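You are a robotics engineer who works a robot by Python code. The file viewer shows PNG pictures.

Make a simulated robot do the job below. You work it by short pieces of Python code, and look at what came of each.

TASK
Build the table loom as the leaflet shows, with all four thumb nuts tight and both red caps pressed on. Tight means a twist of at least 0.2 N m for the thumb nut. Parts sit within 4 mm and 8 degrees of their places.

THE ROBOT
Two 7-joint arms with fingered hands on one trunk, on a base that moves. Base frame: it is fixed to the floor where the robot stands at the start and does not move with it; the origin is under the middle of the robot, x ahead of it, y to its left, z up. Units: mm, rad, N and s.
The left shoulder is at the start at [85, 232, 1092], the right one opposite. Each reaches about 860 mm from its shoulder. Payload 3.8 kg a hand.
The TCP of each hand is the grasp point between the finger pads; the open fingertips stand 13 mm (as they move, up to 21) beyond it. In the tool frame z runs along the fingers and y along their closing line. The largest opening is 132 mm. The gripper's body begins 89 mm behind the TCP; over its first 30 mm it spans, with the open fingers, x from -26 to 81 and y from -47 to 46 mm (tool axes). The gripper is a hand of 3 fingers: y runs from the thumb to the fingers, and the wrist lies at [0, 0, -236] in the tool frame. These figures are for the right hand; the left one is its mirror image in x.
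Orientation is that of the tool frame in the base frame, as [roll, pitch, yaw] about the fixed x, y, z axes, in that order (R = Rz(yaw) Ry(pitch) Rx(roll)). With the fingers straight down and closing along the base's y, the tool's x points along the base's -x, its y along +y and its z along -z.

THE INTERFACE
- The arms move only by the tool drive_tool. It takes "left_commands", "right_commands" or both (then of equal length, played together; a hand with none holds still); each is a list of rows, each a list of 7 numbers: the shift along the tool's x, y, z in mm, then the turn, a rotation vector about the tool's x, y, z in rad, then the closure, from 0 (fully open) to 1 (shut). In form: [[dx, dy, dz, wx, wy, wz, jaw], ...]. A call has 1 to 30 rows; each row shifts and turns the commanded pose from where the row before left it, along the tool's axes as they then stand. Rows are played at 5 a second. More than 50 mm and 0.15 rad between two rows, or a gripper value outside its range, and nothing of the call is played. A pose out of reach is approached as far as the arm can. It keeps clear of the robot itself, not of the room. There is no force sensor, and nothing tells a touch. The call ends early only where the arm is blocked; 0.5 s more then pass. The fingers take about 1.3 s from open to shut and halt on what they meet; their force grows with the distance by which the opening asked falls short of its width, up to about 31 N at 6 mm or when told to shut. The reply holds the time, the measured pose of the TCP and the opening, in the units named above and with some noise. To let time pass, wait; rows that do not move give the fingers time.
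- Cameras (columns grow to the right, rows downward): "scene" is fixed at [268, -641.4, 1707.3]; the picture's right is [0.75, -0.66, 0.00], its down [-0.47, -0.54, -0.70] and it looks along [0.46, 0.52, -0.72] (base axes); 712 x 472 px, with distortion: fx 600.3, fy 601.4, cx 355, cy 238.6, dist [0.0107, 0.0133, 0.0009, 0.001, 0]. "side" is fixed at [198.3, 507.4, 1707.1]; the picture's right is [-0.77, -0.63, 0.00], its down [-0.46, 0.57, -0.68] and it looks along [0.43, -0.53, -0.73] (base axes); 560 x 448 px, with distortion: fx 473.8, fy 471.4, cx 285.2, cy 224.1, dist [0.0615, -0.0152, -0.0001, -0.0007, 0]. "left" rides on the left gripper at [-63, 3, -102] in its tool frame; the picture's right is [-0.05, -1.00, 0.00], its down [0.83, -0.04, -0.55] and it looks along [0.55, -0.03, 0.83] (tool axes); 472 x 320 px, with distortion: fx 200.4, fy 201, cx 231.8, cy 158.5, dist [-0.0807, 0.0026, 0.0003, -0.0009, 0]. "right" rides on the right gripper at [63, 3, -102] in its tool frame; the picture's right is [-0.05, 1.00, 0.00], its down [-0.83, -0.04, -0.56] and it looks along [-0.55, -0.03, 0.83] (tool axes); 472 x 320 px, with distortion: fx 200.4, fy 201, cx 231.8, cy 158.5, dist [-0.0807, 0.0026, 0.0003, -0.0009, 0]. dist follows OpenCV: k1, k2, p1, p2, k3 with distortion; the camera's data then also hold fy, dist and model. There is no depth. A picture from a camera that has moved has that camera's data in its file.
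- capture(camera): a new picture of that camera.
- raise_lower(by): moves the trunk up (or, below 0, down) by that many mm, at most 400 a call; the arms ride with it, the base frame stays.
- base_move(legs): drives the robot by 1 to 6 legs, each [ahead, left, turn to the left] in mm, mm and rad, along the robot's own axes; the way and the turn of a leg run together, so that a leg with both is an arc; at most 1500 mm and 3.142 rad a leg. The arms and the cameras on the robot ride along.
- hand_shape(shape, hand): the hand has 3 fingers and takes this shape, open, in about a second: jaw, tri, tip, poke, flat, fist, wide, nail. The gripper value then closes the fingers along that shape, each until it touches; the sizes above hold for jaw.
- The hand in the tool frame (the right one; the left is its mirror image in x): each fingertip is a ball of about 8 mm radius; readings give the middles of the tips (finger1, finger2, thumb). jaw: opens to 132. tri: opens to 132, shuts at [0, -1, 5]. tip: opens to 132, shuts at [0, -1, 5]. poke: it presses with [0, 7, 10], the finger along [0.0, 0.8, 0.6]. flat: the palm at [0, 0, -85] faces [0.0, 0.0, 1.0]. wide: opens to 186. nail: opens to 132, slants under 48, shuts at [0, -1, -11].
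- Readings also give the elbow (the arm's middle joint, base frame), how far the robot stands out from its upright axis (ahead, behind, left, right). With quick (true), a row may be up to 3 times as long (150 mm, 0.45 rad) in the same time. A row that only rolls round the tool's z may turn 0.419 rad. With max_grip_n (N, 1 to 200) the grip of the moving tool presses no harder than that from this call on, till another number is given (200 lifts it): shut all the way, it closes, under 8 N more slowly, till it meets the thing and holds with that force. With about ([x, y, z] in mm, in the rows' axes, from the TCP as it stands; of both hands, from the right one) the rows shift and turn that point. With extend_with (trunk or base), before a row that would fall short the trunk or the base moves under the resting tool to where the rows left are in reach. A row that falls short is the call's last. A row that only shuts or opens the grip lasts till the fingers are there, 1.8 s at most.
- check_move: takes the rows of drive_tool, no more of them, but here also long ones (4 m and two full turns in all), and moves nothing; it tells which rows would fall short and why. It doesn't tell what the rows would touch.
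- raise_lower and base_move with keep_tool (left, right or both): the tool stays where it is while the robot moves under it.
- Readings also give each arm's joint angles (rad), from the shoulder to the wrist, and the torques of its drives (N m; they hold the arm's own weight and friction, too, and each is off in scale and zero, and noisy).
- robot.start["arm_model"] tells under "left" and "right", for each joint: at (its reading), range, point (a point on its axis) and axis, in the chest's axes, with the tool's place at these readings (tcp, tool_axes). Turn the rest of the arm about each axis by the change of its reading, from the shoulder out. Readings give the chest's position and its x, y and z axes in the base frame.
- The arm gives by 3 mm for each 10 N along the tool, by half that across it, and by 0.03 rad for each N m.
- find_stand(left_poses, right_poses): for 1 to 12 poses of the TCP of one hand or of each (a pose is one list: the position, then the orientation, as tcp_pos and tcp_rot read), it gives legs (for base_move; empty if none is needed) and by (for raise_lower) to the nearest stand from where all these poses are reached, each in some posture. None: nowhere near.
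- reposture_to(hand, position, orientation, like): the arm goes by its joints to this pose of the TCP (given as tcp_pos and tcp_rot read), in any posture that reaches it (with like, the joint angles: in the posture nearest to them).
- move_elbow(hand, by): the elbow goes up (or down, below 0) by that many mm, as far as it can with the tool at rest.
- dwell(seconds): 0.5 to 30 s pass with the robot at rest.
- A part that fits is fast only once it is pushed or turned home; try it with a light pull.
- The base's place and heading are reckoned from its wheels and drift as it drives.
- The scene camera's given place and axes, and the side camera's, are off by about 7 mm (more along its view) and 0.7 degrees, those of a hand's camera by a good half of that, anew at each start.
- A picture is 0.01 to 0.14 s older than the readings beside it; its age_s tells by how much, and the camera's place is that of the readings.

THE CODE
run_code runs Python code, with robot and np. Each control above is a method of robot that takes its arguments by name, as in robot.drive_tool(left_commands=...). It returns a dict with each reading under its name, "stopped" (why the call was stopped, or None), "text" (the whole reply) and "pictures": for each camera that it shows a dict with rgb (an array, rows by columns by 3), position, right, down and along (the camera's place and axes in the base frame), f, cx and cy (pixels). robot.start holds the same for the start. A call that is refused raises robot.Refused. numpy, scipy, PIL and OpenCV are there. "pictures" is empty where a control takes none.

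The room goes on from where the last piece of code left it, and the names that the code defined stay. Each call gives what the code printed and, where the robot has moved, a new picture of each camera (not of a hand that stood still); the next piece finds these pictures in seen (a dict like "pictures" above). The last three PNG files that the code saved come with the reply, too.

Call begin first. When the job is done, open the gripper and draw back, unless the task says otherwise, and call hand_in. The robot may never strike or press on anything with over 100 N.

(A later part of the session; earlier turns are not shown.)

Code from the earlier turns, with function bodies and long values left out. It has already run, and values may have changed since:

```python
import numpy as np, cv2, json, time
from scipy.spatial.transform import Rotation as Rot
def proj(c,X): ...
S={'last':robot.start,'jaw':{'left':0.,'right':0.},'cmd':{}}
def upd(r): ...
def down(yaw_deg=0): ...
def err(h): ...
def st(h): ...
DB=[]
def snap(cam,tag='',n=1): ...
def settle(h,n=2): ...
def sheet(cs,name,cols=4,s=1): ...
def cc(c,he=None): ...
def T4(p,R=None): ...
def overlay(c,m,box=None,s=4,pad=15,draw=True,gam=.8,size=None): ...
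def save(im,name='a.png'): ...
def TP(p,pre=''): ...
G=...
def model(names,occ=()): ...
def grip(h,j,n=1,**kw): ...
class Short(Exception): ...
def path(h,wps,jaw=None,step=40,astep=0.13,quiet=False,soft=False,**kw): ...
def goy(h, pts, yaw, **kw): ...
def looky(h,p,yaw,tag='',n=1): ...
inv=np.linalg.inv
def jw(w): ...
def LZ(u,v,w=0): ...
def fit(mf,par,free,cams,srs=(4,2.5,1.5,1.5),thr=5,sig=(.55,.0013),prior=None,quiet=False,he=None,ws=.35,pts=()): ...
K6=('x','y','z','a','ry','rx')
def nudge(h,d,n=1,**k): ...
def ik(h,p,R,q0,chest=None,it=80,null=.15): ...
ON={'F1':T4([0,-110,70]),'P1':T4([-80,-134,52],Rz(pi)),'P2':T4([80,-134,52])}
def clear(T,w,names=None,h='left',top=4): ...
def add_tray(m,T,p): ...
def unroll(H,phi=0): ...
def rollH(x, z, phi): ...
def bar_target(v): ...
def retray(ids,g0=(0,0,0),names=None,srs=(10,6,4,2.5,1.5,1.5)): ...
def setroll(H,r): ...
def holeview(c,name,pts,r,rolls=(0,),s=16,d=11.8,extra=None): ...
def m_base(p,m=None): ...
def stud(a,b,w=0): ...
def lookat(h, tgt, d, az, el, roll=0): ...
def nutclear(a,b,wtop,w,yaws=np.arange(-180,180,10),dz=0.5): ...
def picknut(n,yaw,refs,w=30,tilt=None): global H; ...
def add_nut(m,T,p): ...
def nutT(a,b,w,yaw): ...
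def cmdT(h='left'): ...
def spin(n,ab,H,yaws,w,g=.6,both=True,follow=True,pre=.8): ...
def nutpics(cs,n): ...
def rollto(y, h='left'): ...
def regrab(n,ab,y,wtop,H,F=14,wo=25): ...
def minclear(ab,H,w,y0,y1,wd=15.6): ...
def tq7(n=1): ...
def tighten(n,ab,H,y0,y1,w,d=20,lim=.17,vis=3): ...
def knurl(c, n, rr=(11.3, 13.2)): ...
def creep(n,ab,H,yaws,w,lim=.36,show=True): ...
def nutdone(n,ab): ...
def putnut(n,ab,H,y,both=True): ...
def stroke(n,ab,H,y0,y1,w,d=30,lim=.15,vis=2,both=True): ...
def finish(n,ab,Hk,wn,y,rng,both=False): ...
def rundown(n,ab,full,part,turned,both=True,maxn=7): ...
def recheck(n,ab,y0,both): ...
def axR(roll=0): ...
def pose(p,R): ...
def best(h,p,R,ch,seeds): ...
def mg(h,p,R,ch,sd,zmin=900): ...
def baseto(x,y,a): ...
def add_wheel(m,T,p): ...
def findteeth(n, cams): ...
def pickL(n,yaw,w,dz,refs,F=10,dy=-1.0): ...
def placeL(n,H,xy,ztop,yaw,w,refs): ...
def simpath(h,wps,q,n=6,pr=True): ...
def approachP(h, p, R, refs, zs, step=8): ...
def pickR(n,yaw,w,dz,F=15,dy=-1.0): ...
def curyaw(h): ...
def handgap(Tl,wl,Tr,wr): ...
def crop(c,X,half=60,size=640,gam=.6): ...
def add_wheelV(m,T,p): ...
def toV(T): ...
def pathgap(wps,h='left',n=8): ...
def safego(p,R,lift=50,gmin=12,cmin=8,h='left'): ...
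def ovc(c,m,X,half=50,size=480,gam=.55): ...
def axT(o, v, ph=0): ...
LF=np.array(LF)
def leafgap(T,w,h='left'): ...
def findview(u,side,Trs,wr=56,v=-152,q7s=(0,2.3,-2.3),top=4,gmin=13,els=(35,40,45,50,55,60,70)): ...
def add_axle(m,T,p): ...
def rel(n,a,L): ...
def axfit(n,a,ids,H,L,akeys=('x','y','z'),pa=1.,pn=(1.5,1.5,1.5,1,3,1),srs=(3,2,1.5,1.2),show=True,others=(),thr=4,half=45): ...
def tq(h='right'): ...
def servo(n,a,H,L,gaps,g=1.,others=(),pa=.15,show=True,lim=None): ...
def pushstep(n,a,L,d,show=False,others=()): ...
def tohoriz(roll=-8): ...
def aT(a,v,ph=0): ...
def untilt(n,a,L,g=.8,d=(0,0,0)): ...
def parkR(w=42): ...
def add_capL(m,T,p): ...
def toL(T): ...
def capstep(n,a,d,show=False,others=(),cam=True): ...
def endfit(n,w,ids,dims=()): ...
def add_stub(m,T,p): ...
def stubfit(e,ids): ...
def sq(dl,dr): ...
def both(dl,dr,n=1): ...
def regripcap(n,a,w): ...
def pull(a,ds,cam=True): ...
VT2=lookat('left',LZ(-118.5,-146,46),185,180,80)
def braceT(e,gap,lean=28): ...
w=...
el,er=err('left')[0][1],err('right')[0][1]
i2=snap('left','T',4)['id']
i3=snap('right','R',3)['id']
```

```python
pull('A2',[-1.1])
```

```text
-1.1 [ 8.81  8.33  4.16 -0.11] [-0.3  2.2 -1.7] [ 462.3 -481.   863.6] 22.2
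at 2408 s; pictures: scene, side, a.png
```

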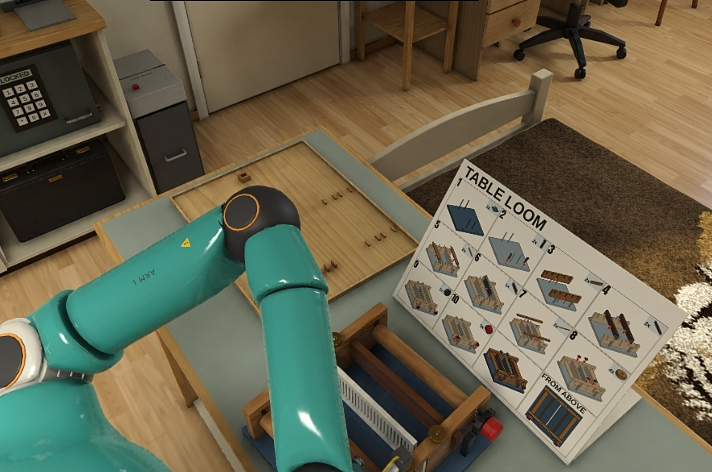

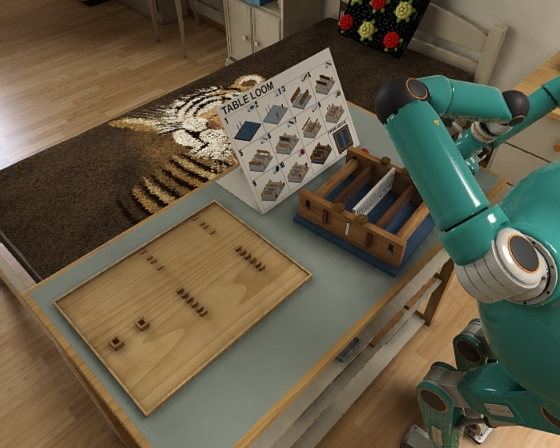

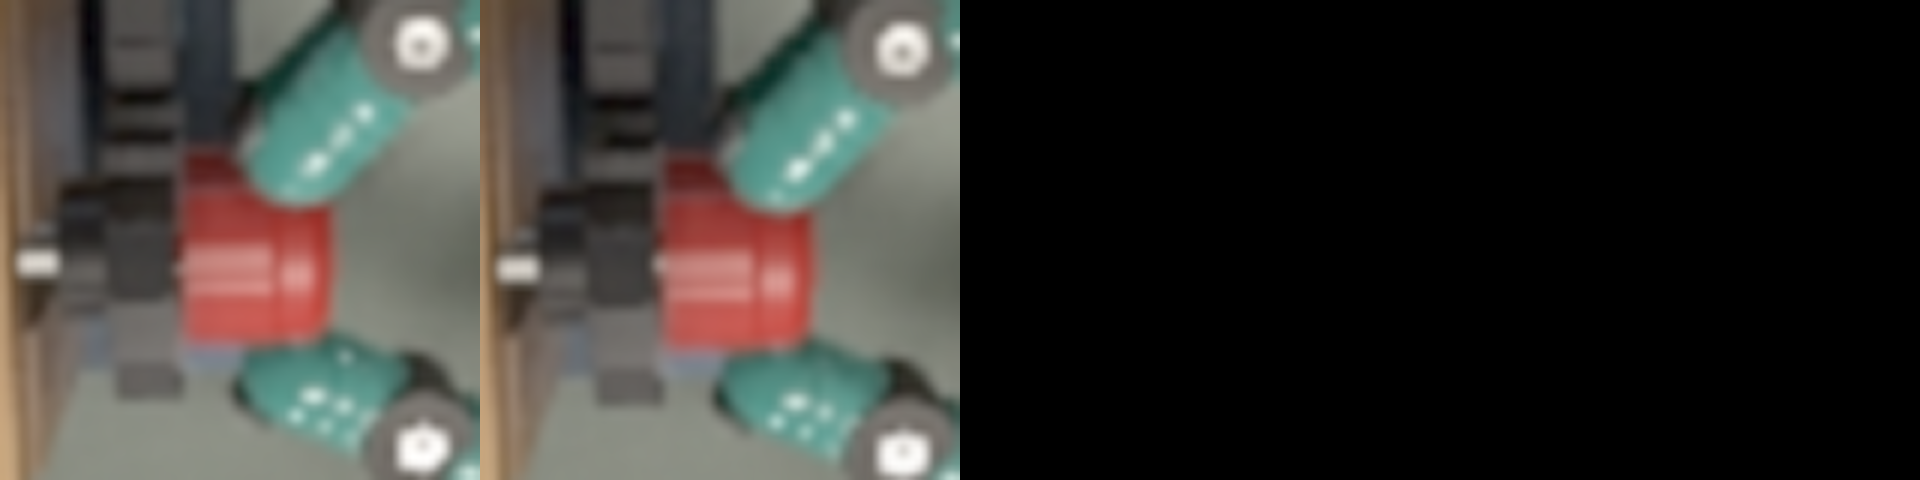

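```python
pull('A2',[2.5,2.2,1.5,1.2])
nudge('right',TP(G,'A2')[:3,:3]@np.array([0,-1.8,0]),1);settle('right',1)
grip('right',jw(44),1,max_grip_n=8);settle('right',1)
nudge('right',TP(G,'A2')[:3,:3]@np.array([0,-35,0]),5);settle('right',1)
i2=snap('left','T',4)['id'];i3=snap('right','R',3)['id']
cs=endfit('L2','V2',[i2,i3])
Zi=inv(TP(G,'Z0'));ON['L2']=Zi@TP(G,'L2');ON['V2']=Zi@TP(G,'V2')
p0,R0=S['cmd']['left'];path('left',[(p0+[0,10,60],R0),([560,-330,1010],down(10))],quiet=True)
parkR(131)
```

```text
2.5 [8.94 7.32 4.01 1.05] [-0.3  0.3 -1.8] [ 462.3 -480.4  863.5] 22.0
2.2 [9.08 5.51 4.23 1.41] [-0.2 -1.  -1.3] [ 462.3 -479.5  864. ] 22.0
1.5 [9.76 5.78 4.32 1.38] [-0.7 -0.7 -1.1] [ 461.8 -477.7  864.2] 22.2
1.2 [9.22 5.51 4.21 1.86] [-0.8 -1.7 -1.2] [ 461.7 -477.5  864.1] 22.2
L2 [-117.99 -160.18   45.98] tilt [0.  0.7]
V2 [-118.53 -137.91   45.75] tilt [-1.   1.7]
{} shift [[1.0, 0.3, 1.0], [-0.8, 1.6, 1.7]]
right pos [ 528.7 -750.4 1007.8] err [-1.3 -0.4 -2.2] [ 0.31 -0.25  0.09] w 131.4 q [ 2.04  1.81 -1.23  1.88 -1.22  1.76  1.71] t 2425.6
[262.0, -861.4, 1177.4]
at 2426 s; pictures: scene, right, left, side, a.png
```

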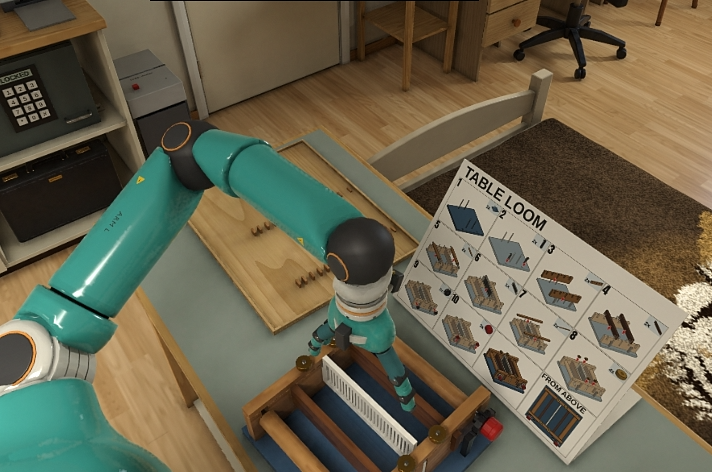

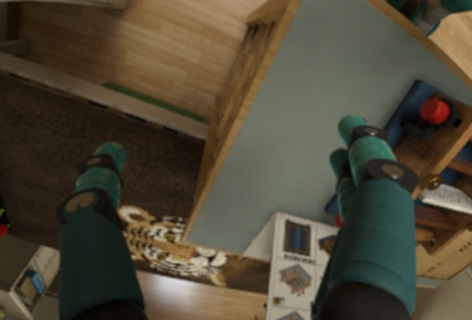

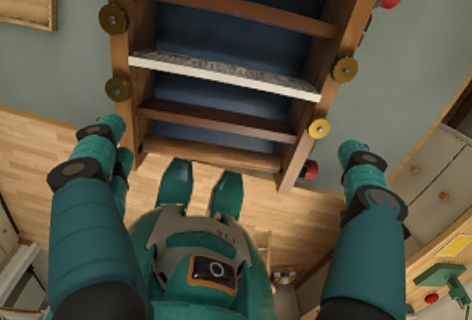

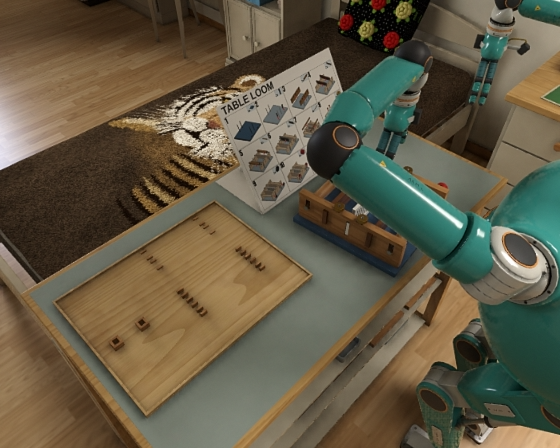

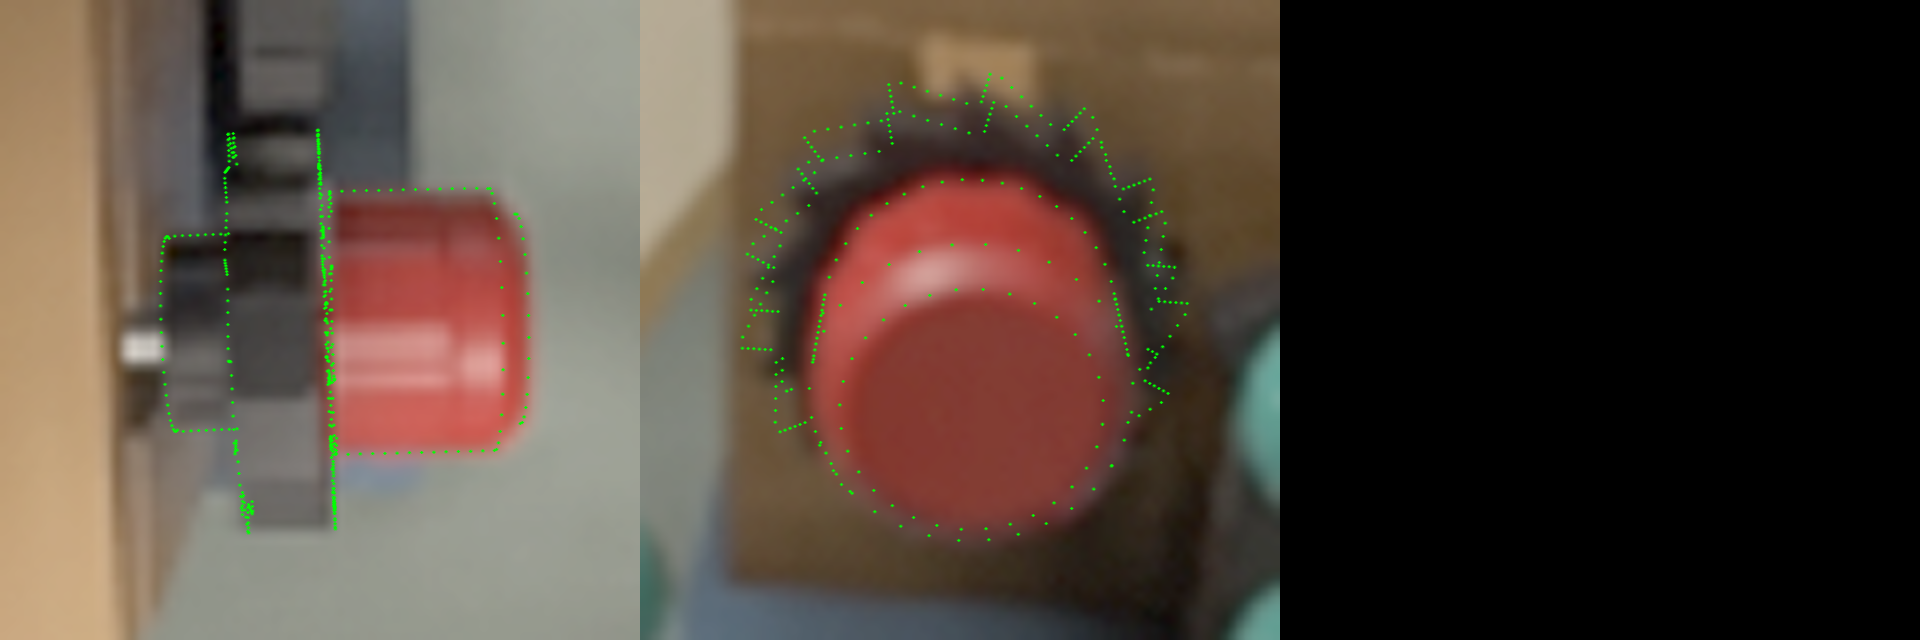

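```python
ids=[]
for p_,yaw in ((LZ(60,-150,165),0),(LZ(-50,-150,165),-20),(LZ(0,-110,165),-90),(LZ(60,0,180),0),(LZ(0,130,165),90),(LZ(60,130,165),20),(LZ(-20,0,180),150)):
    try: ids.append(looky('left',p_,yaw,n=2))
    except Short: print('short',p_,yaw)
names=['F1','F2','P1','P2','B1','B2','O1','O2','R1','C1','C2','V1','V2','L1','L2','N1','N2','N3','N4']
cs=[{**cc(DB[i]),'sig':(1,.002)} for i in ids]
p,cs=fit(model(['Z0']+names),G,[],cs,srs=(4,2.5,1.5))
free=[n+k for n in names for k in K6 if not(n[0]=='O' and k=='rx') and not(n[0]=='L' and k=='ry')]
p,cs=fit(model(['Z0']+names),G,free,cs,srs=(2.5,1.5),prior={k:(6 if (k[0]=='N' and k[2:]=='a') or (k[0]=='V' and k[2:]=='ry') else 2) for k in free},quiet=True);p.pop('_dx')
for n in names:
    E=inv(TP(p,'Z0'))@TP(p,n);print(n,E[:3,3].round(1),Rot.from_matrix(E[:3,:3]).as_euler('ZYX',degrees=True).round(1))
sheet([overlay(c,model(['Z0']+names)(p),size=(660,448),box=(0,0,472,320),draw=False) for c in cs],'a.png',3)
```

```text
| med 0.34 [1184, 845, 1421, 948, 1009, 891, 831]
F1 [  -0.4 -110.7   69.5] [-0.1 -0.   0.6]
F2 [ -0.6 109.5  69.5] [-0.   0.3 -0.4]
P1 [ -80.9 -133.8   52.7] [-179.8   -1.    -0.5]
P2 [  79.4 -134.3   53. ] [-1.6 -1.1 -0.1]
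B1 [-62.8  -1.   70.5] [89.9 -0.2  0.1]
B2 [61.8 -1.1 70.5] [90.   0.  -0.1]
O1 [117.5  -0.2  46.4] [-90.    0.2   0. ]
O2 [-119.     0.4   46.3] [-89.6  -0.1  -0. ]
R1 [-0.9 -0.6 92.7] [90.   0.   0.3]
C1 [  0.2 110.6  82.8] [-0.2 -0.  -0.4]
C2 [  -0.8 -109.4   82.7] [-0.2  0.1  0.4]
V1 [ 117.4 -137.7   45.5] [0.2 4.3 0.5]
V2 [-119.2 -137.4   45.8] [ -1.3 -10.    0.9]
L1 [ 117.  -159.9   46.3] [0.3 0.  1.7]
L2 [-118.4 -159.8   46.5] [-0.7  0.   0.8]
N1 [-31.9 109.8  95.4] [ 0.  -0.  -0.1]
N2 [ 32.  109.7  95.3] [-0.   0.1  1.2]
N3 [ -32.4 -110.1   95.2] [0.  0.4 0. ]
N4 [  31.6 -110.2   94.9] [-0.  -0.9 -0.3]
at 2446 s; pictures: scene, left, side, a.png
```

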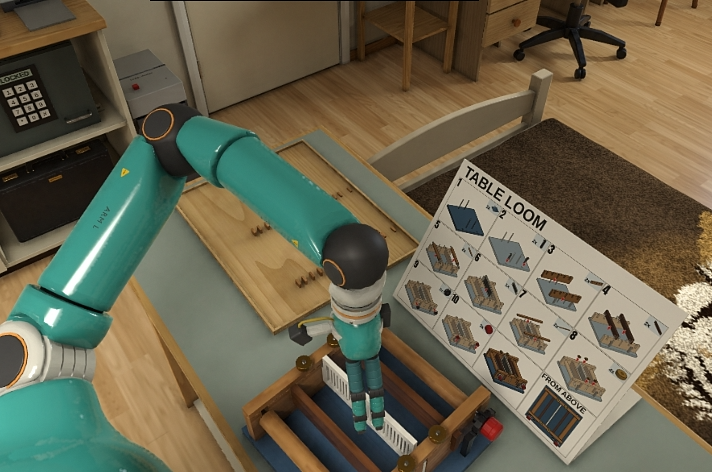

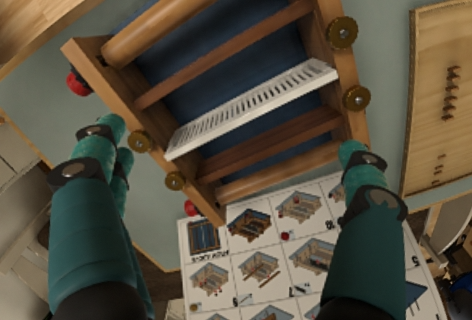

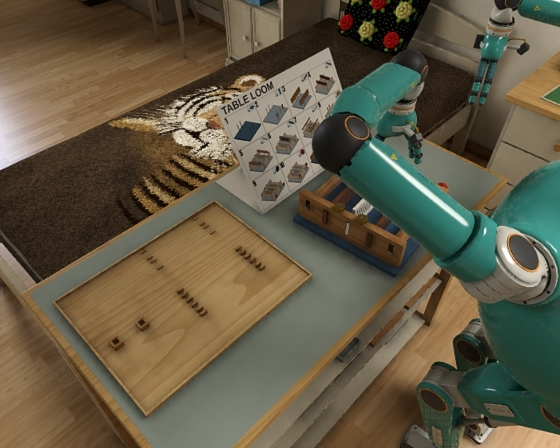

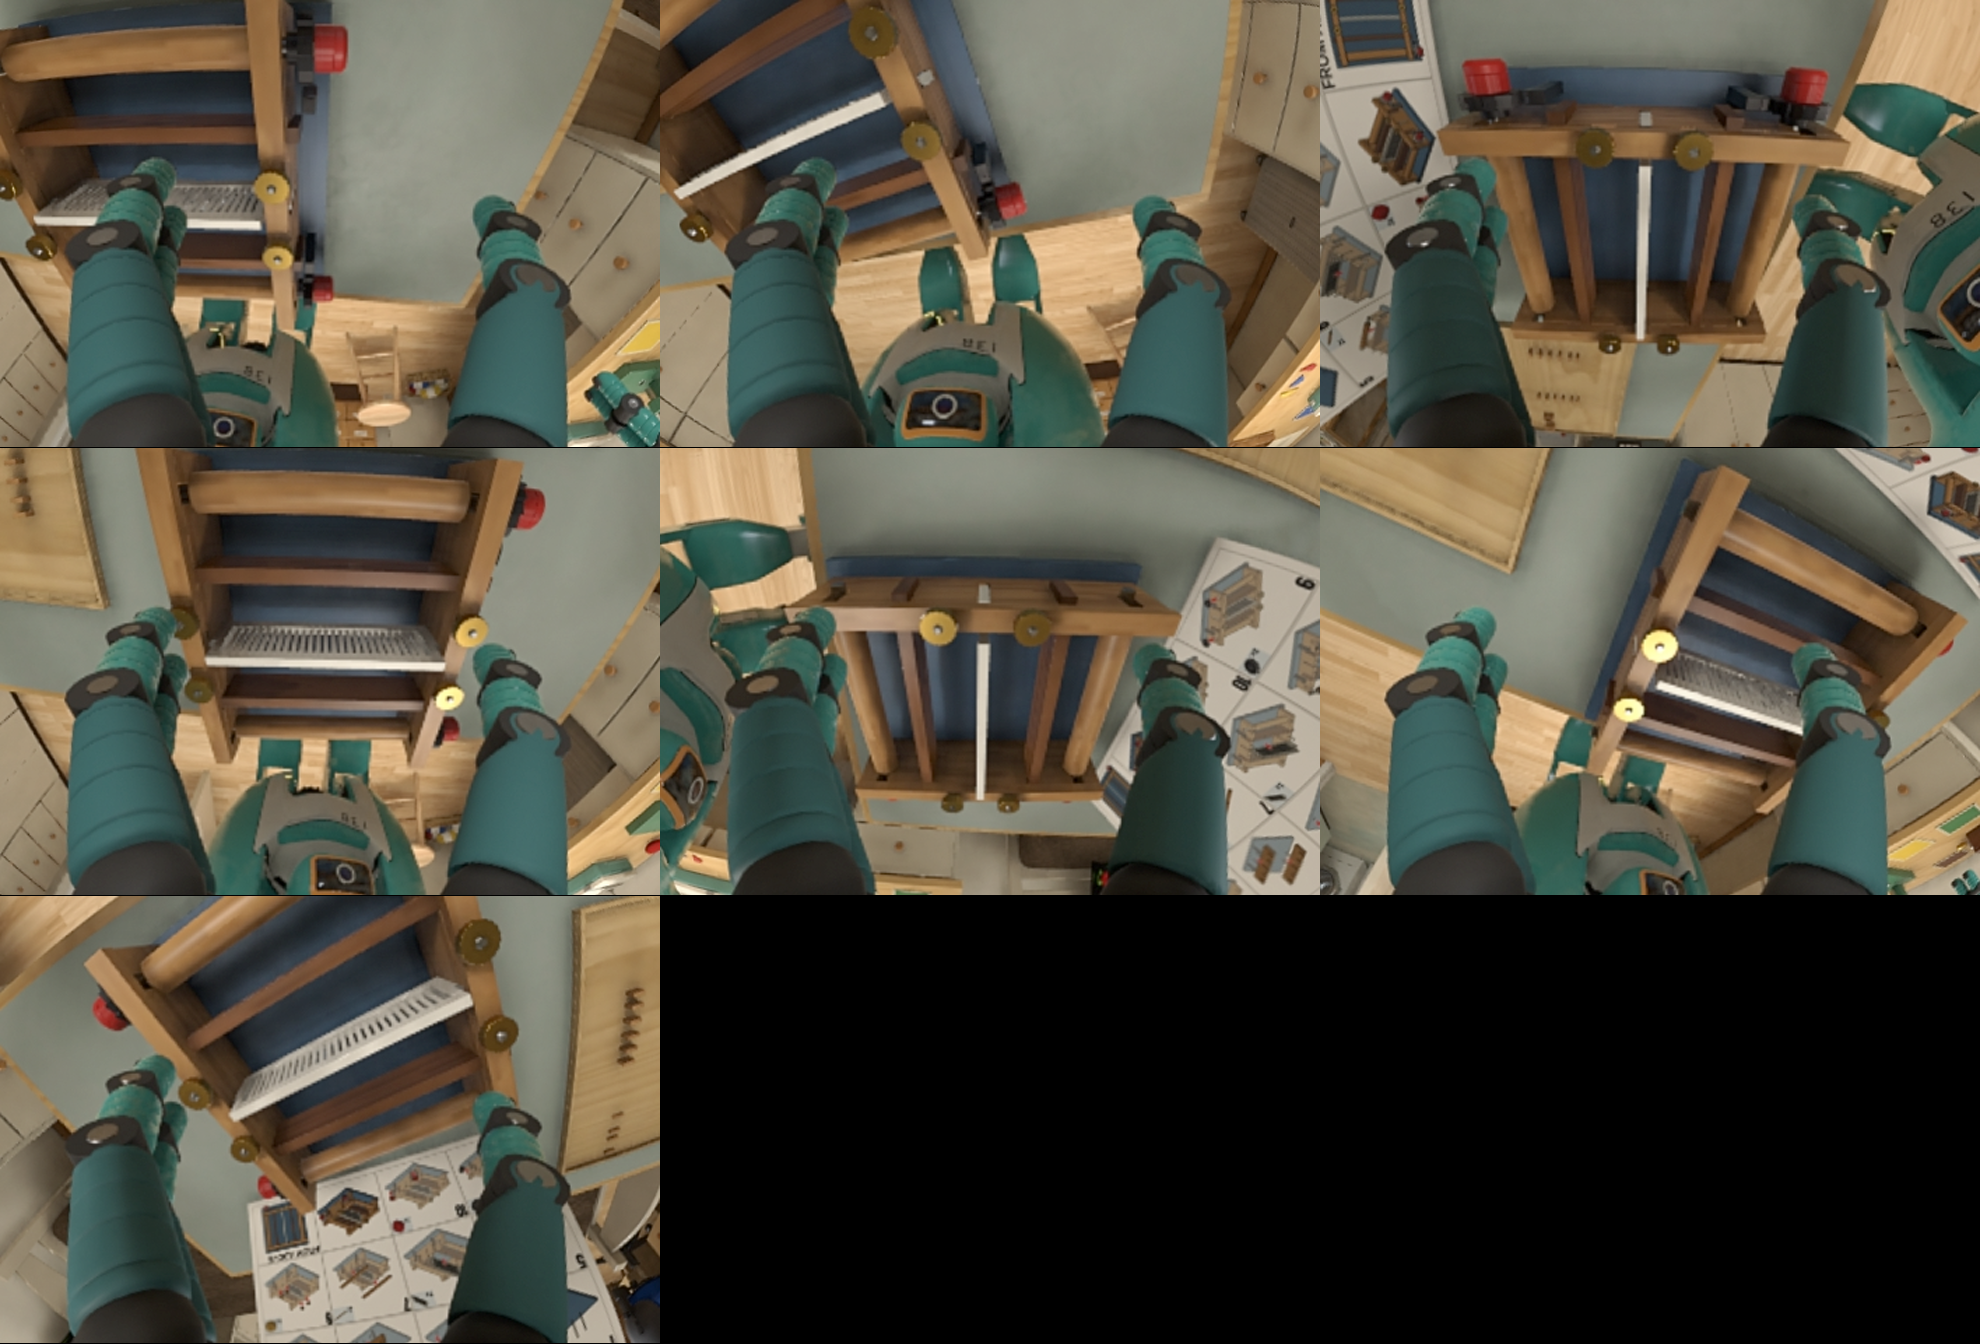

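```python
tg=LF[2]+.3*(LF[3]-LF[2])+.22*(LF[0]-LF[2]);print(tg)
p_,R_=lookat('left',tg,215,-8,42);T=T4(p_,R_);print(p_,leafgap(T,131),clear(T,131,top=2),ik('left',p_,R_,S['last']['left_joint angles'])[:3])
if safego(p_,R_,lift=30):
    c=cc(snap('left','leaf',4))
    ex=(LF[2]-LF[3]);ex/=np.linalg.norm(ex);ey=LF[0]-LF[2];ey-=ex*(ey@ex);ey/=np.linalg.norm(ey)
    U,V=np.meshgrid(np.arange(-300,10,.2),np.arange(150,-10,-.2));X=LF[2]+U[...,None]*ex+V[...,None]*ey
    uv=proj(c,X.reshape(-1,3)).reshape(*U.shape,2).astype(np.float32);save(cv2.remap(c['rgb'].astype(np.uint8),uv[...,0],uv[...,1],cv2.INTER_CUBIC),'a.png')
```

```text
[ 812.87 -432.57  857.2 ]
[ 740.29 -420.94  916.76] 74.9 [(29.1, 'L1', 'finger'), (39.1, 'V1', 'finger')] (array([ 2.32,  0.52, -1.66,  1.19, -1.39,  1.31,  2.62]), True, np.float64(0.3771060501519874))
at 2448 s; pictures: scene, left, side, a.png
```

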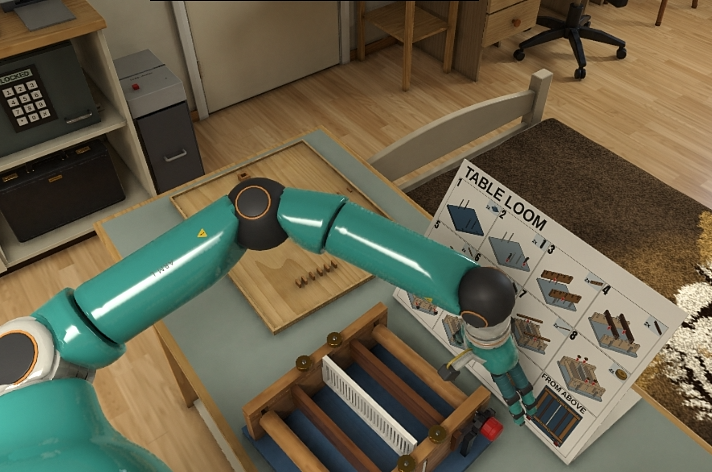

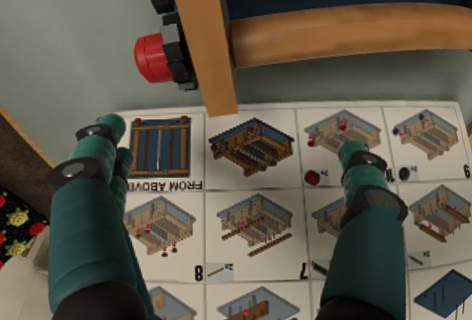

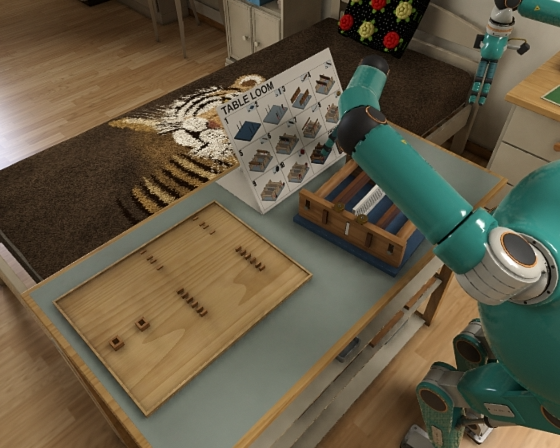

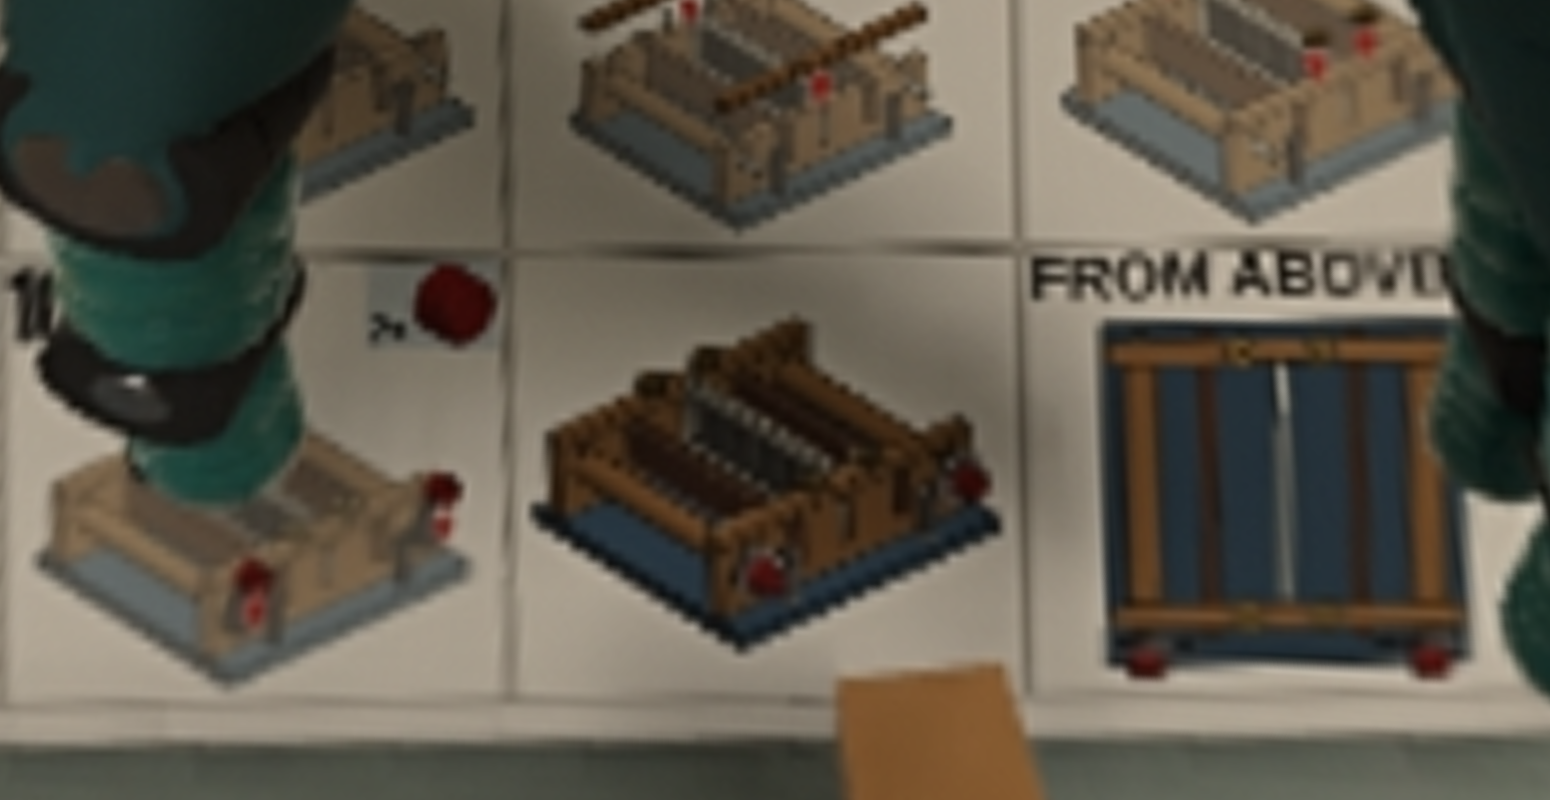

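```python
p0,R0=S['cmd']['left']
path('left',[(p0+[-15,0,70],R0),([660,-330,1030],down(140))],quiet=True)
goy('left',[[600,-100,1050],[520,90,1050]],40,jaw=0,quiet=True)
upd(robot.dwell(seconds=2));st('left');st('right')
cS,cD=snap('scene','',3),snap('side','',3)
sheet([cv2.resize(cS['rgb'][272:472,220:520].astype(np.uint8),(900,600),interpolation=cv2.INTER_CUBIC),cv2.resize(cD['rgb'][130:280,265:490].astype(np.uint8),(900,600),interpolation=cv2.INTER_CUBIC)],'a.png',2)
```

```text
left pos [ 521.5   89.8 1049.4] err [ 1.5 -0.2 -0.6] [ 0.12  0.18 -0.03] w 131.8 q [ 2.32  2.08 -1.37  1.99 -1.15  1.94 -0.29] t 2455.2
right pos [ 529.1 -751.1 1008.8] err [-0.9 -1.1 -1.2] [ 0.16 -0.18  0.09] w 131.4 q [ 1.97  1.8  -1.15  1.87 -1.22  1.78  1.71] t 2455.2
at 2455 s; pictures: scene, left, side, a.png
```

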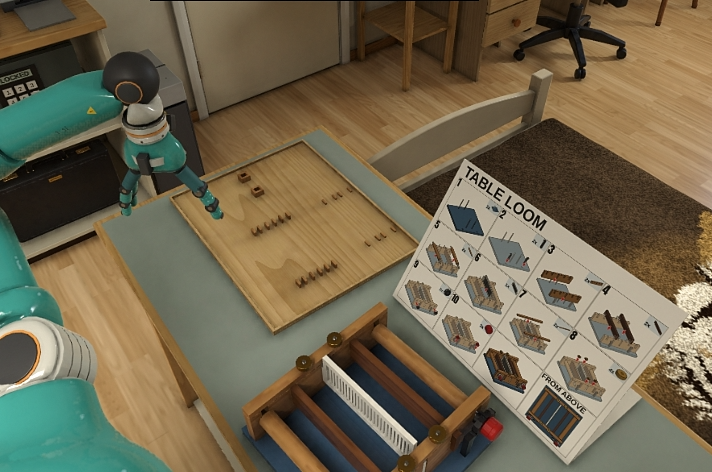

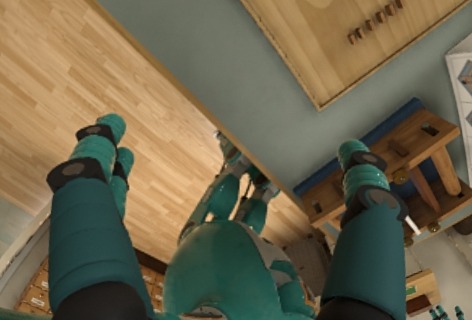

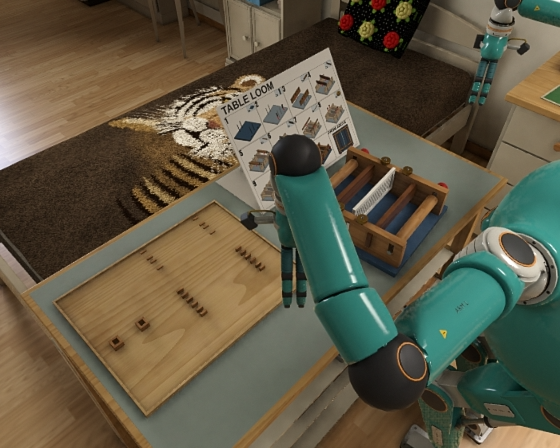

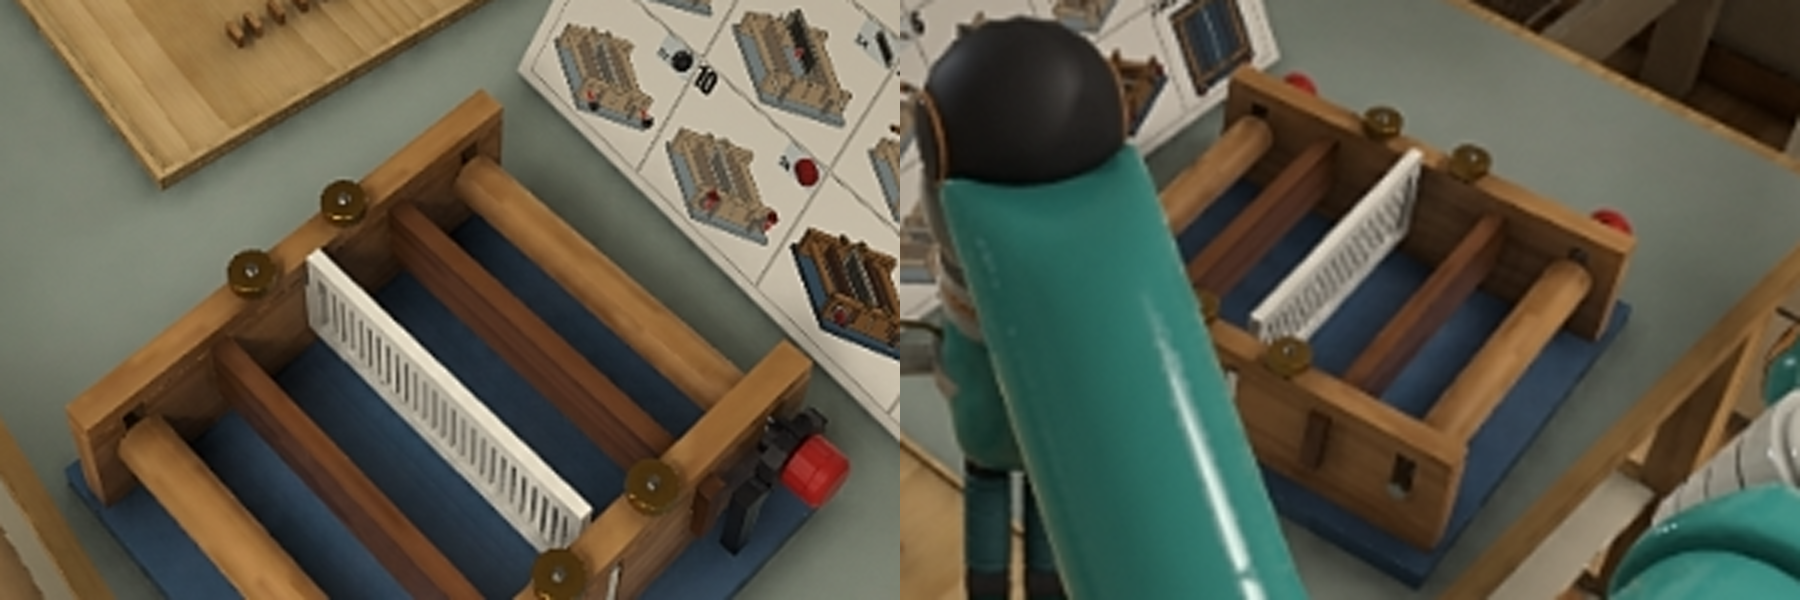

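Request:
hand_in()

```text
Handed in.
```

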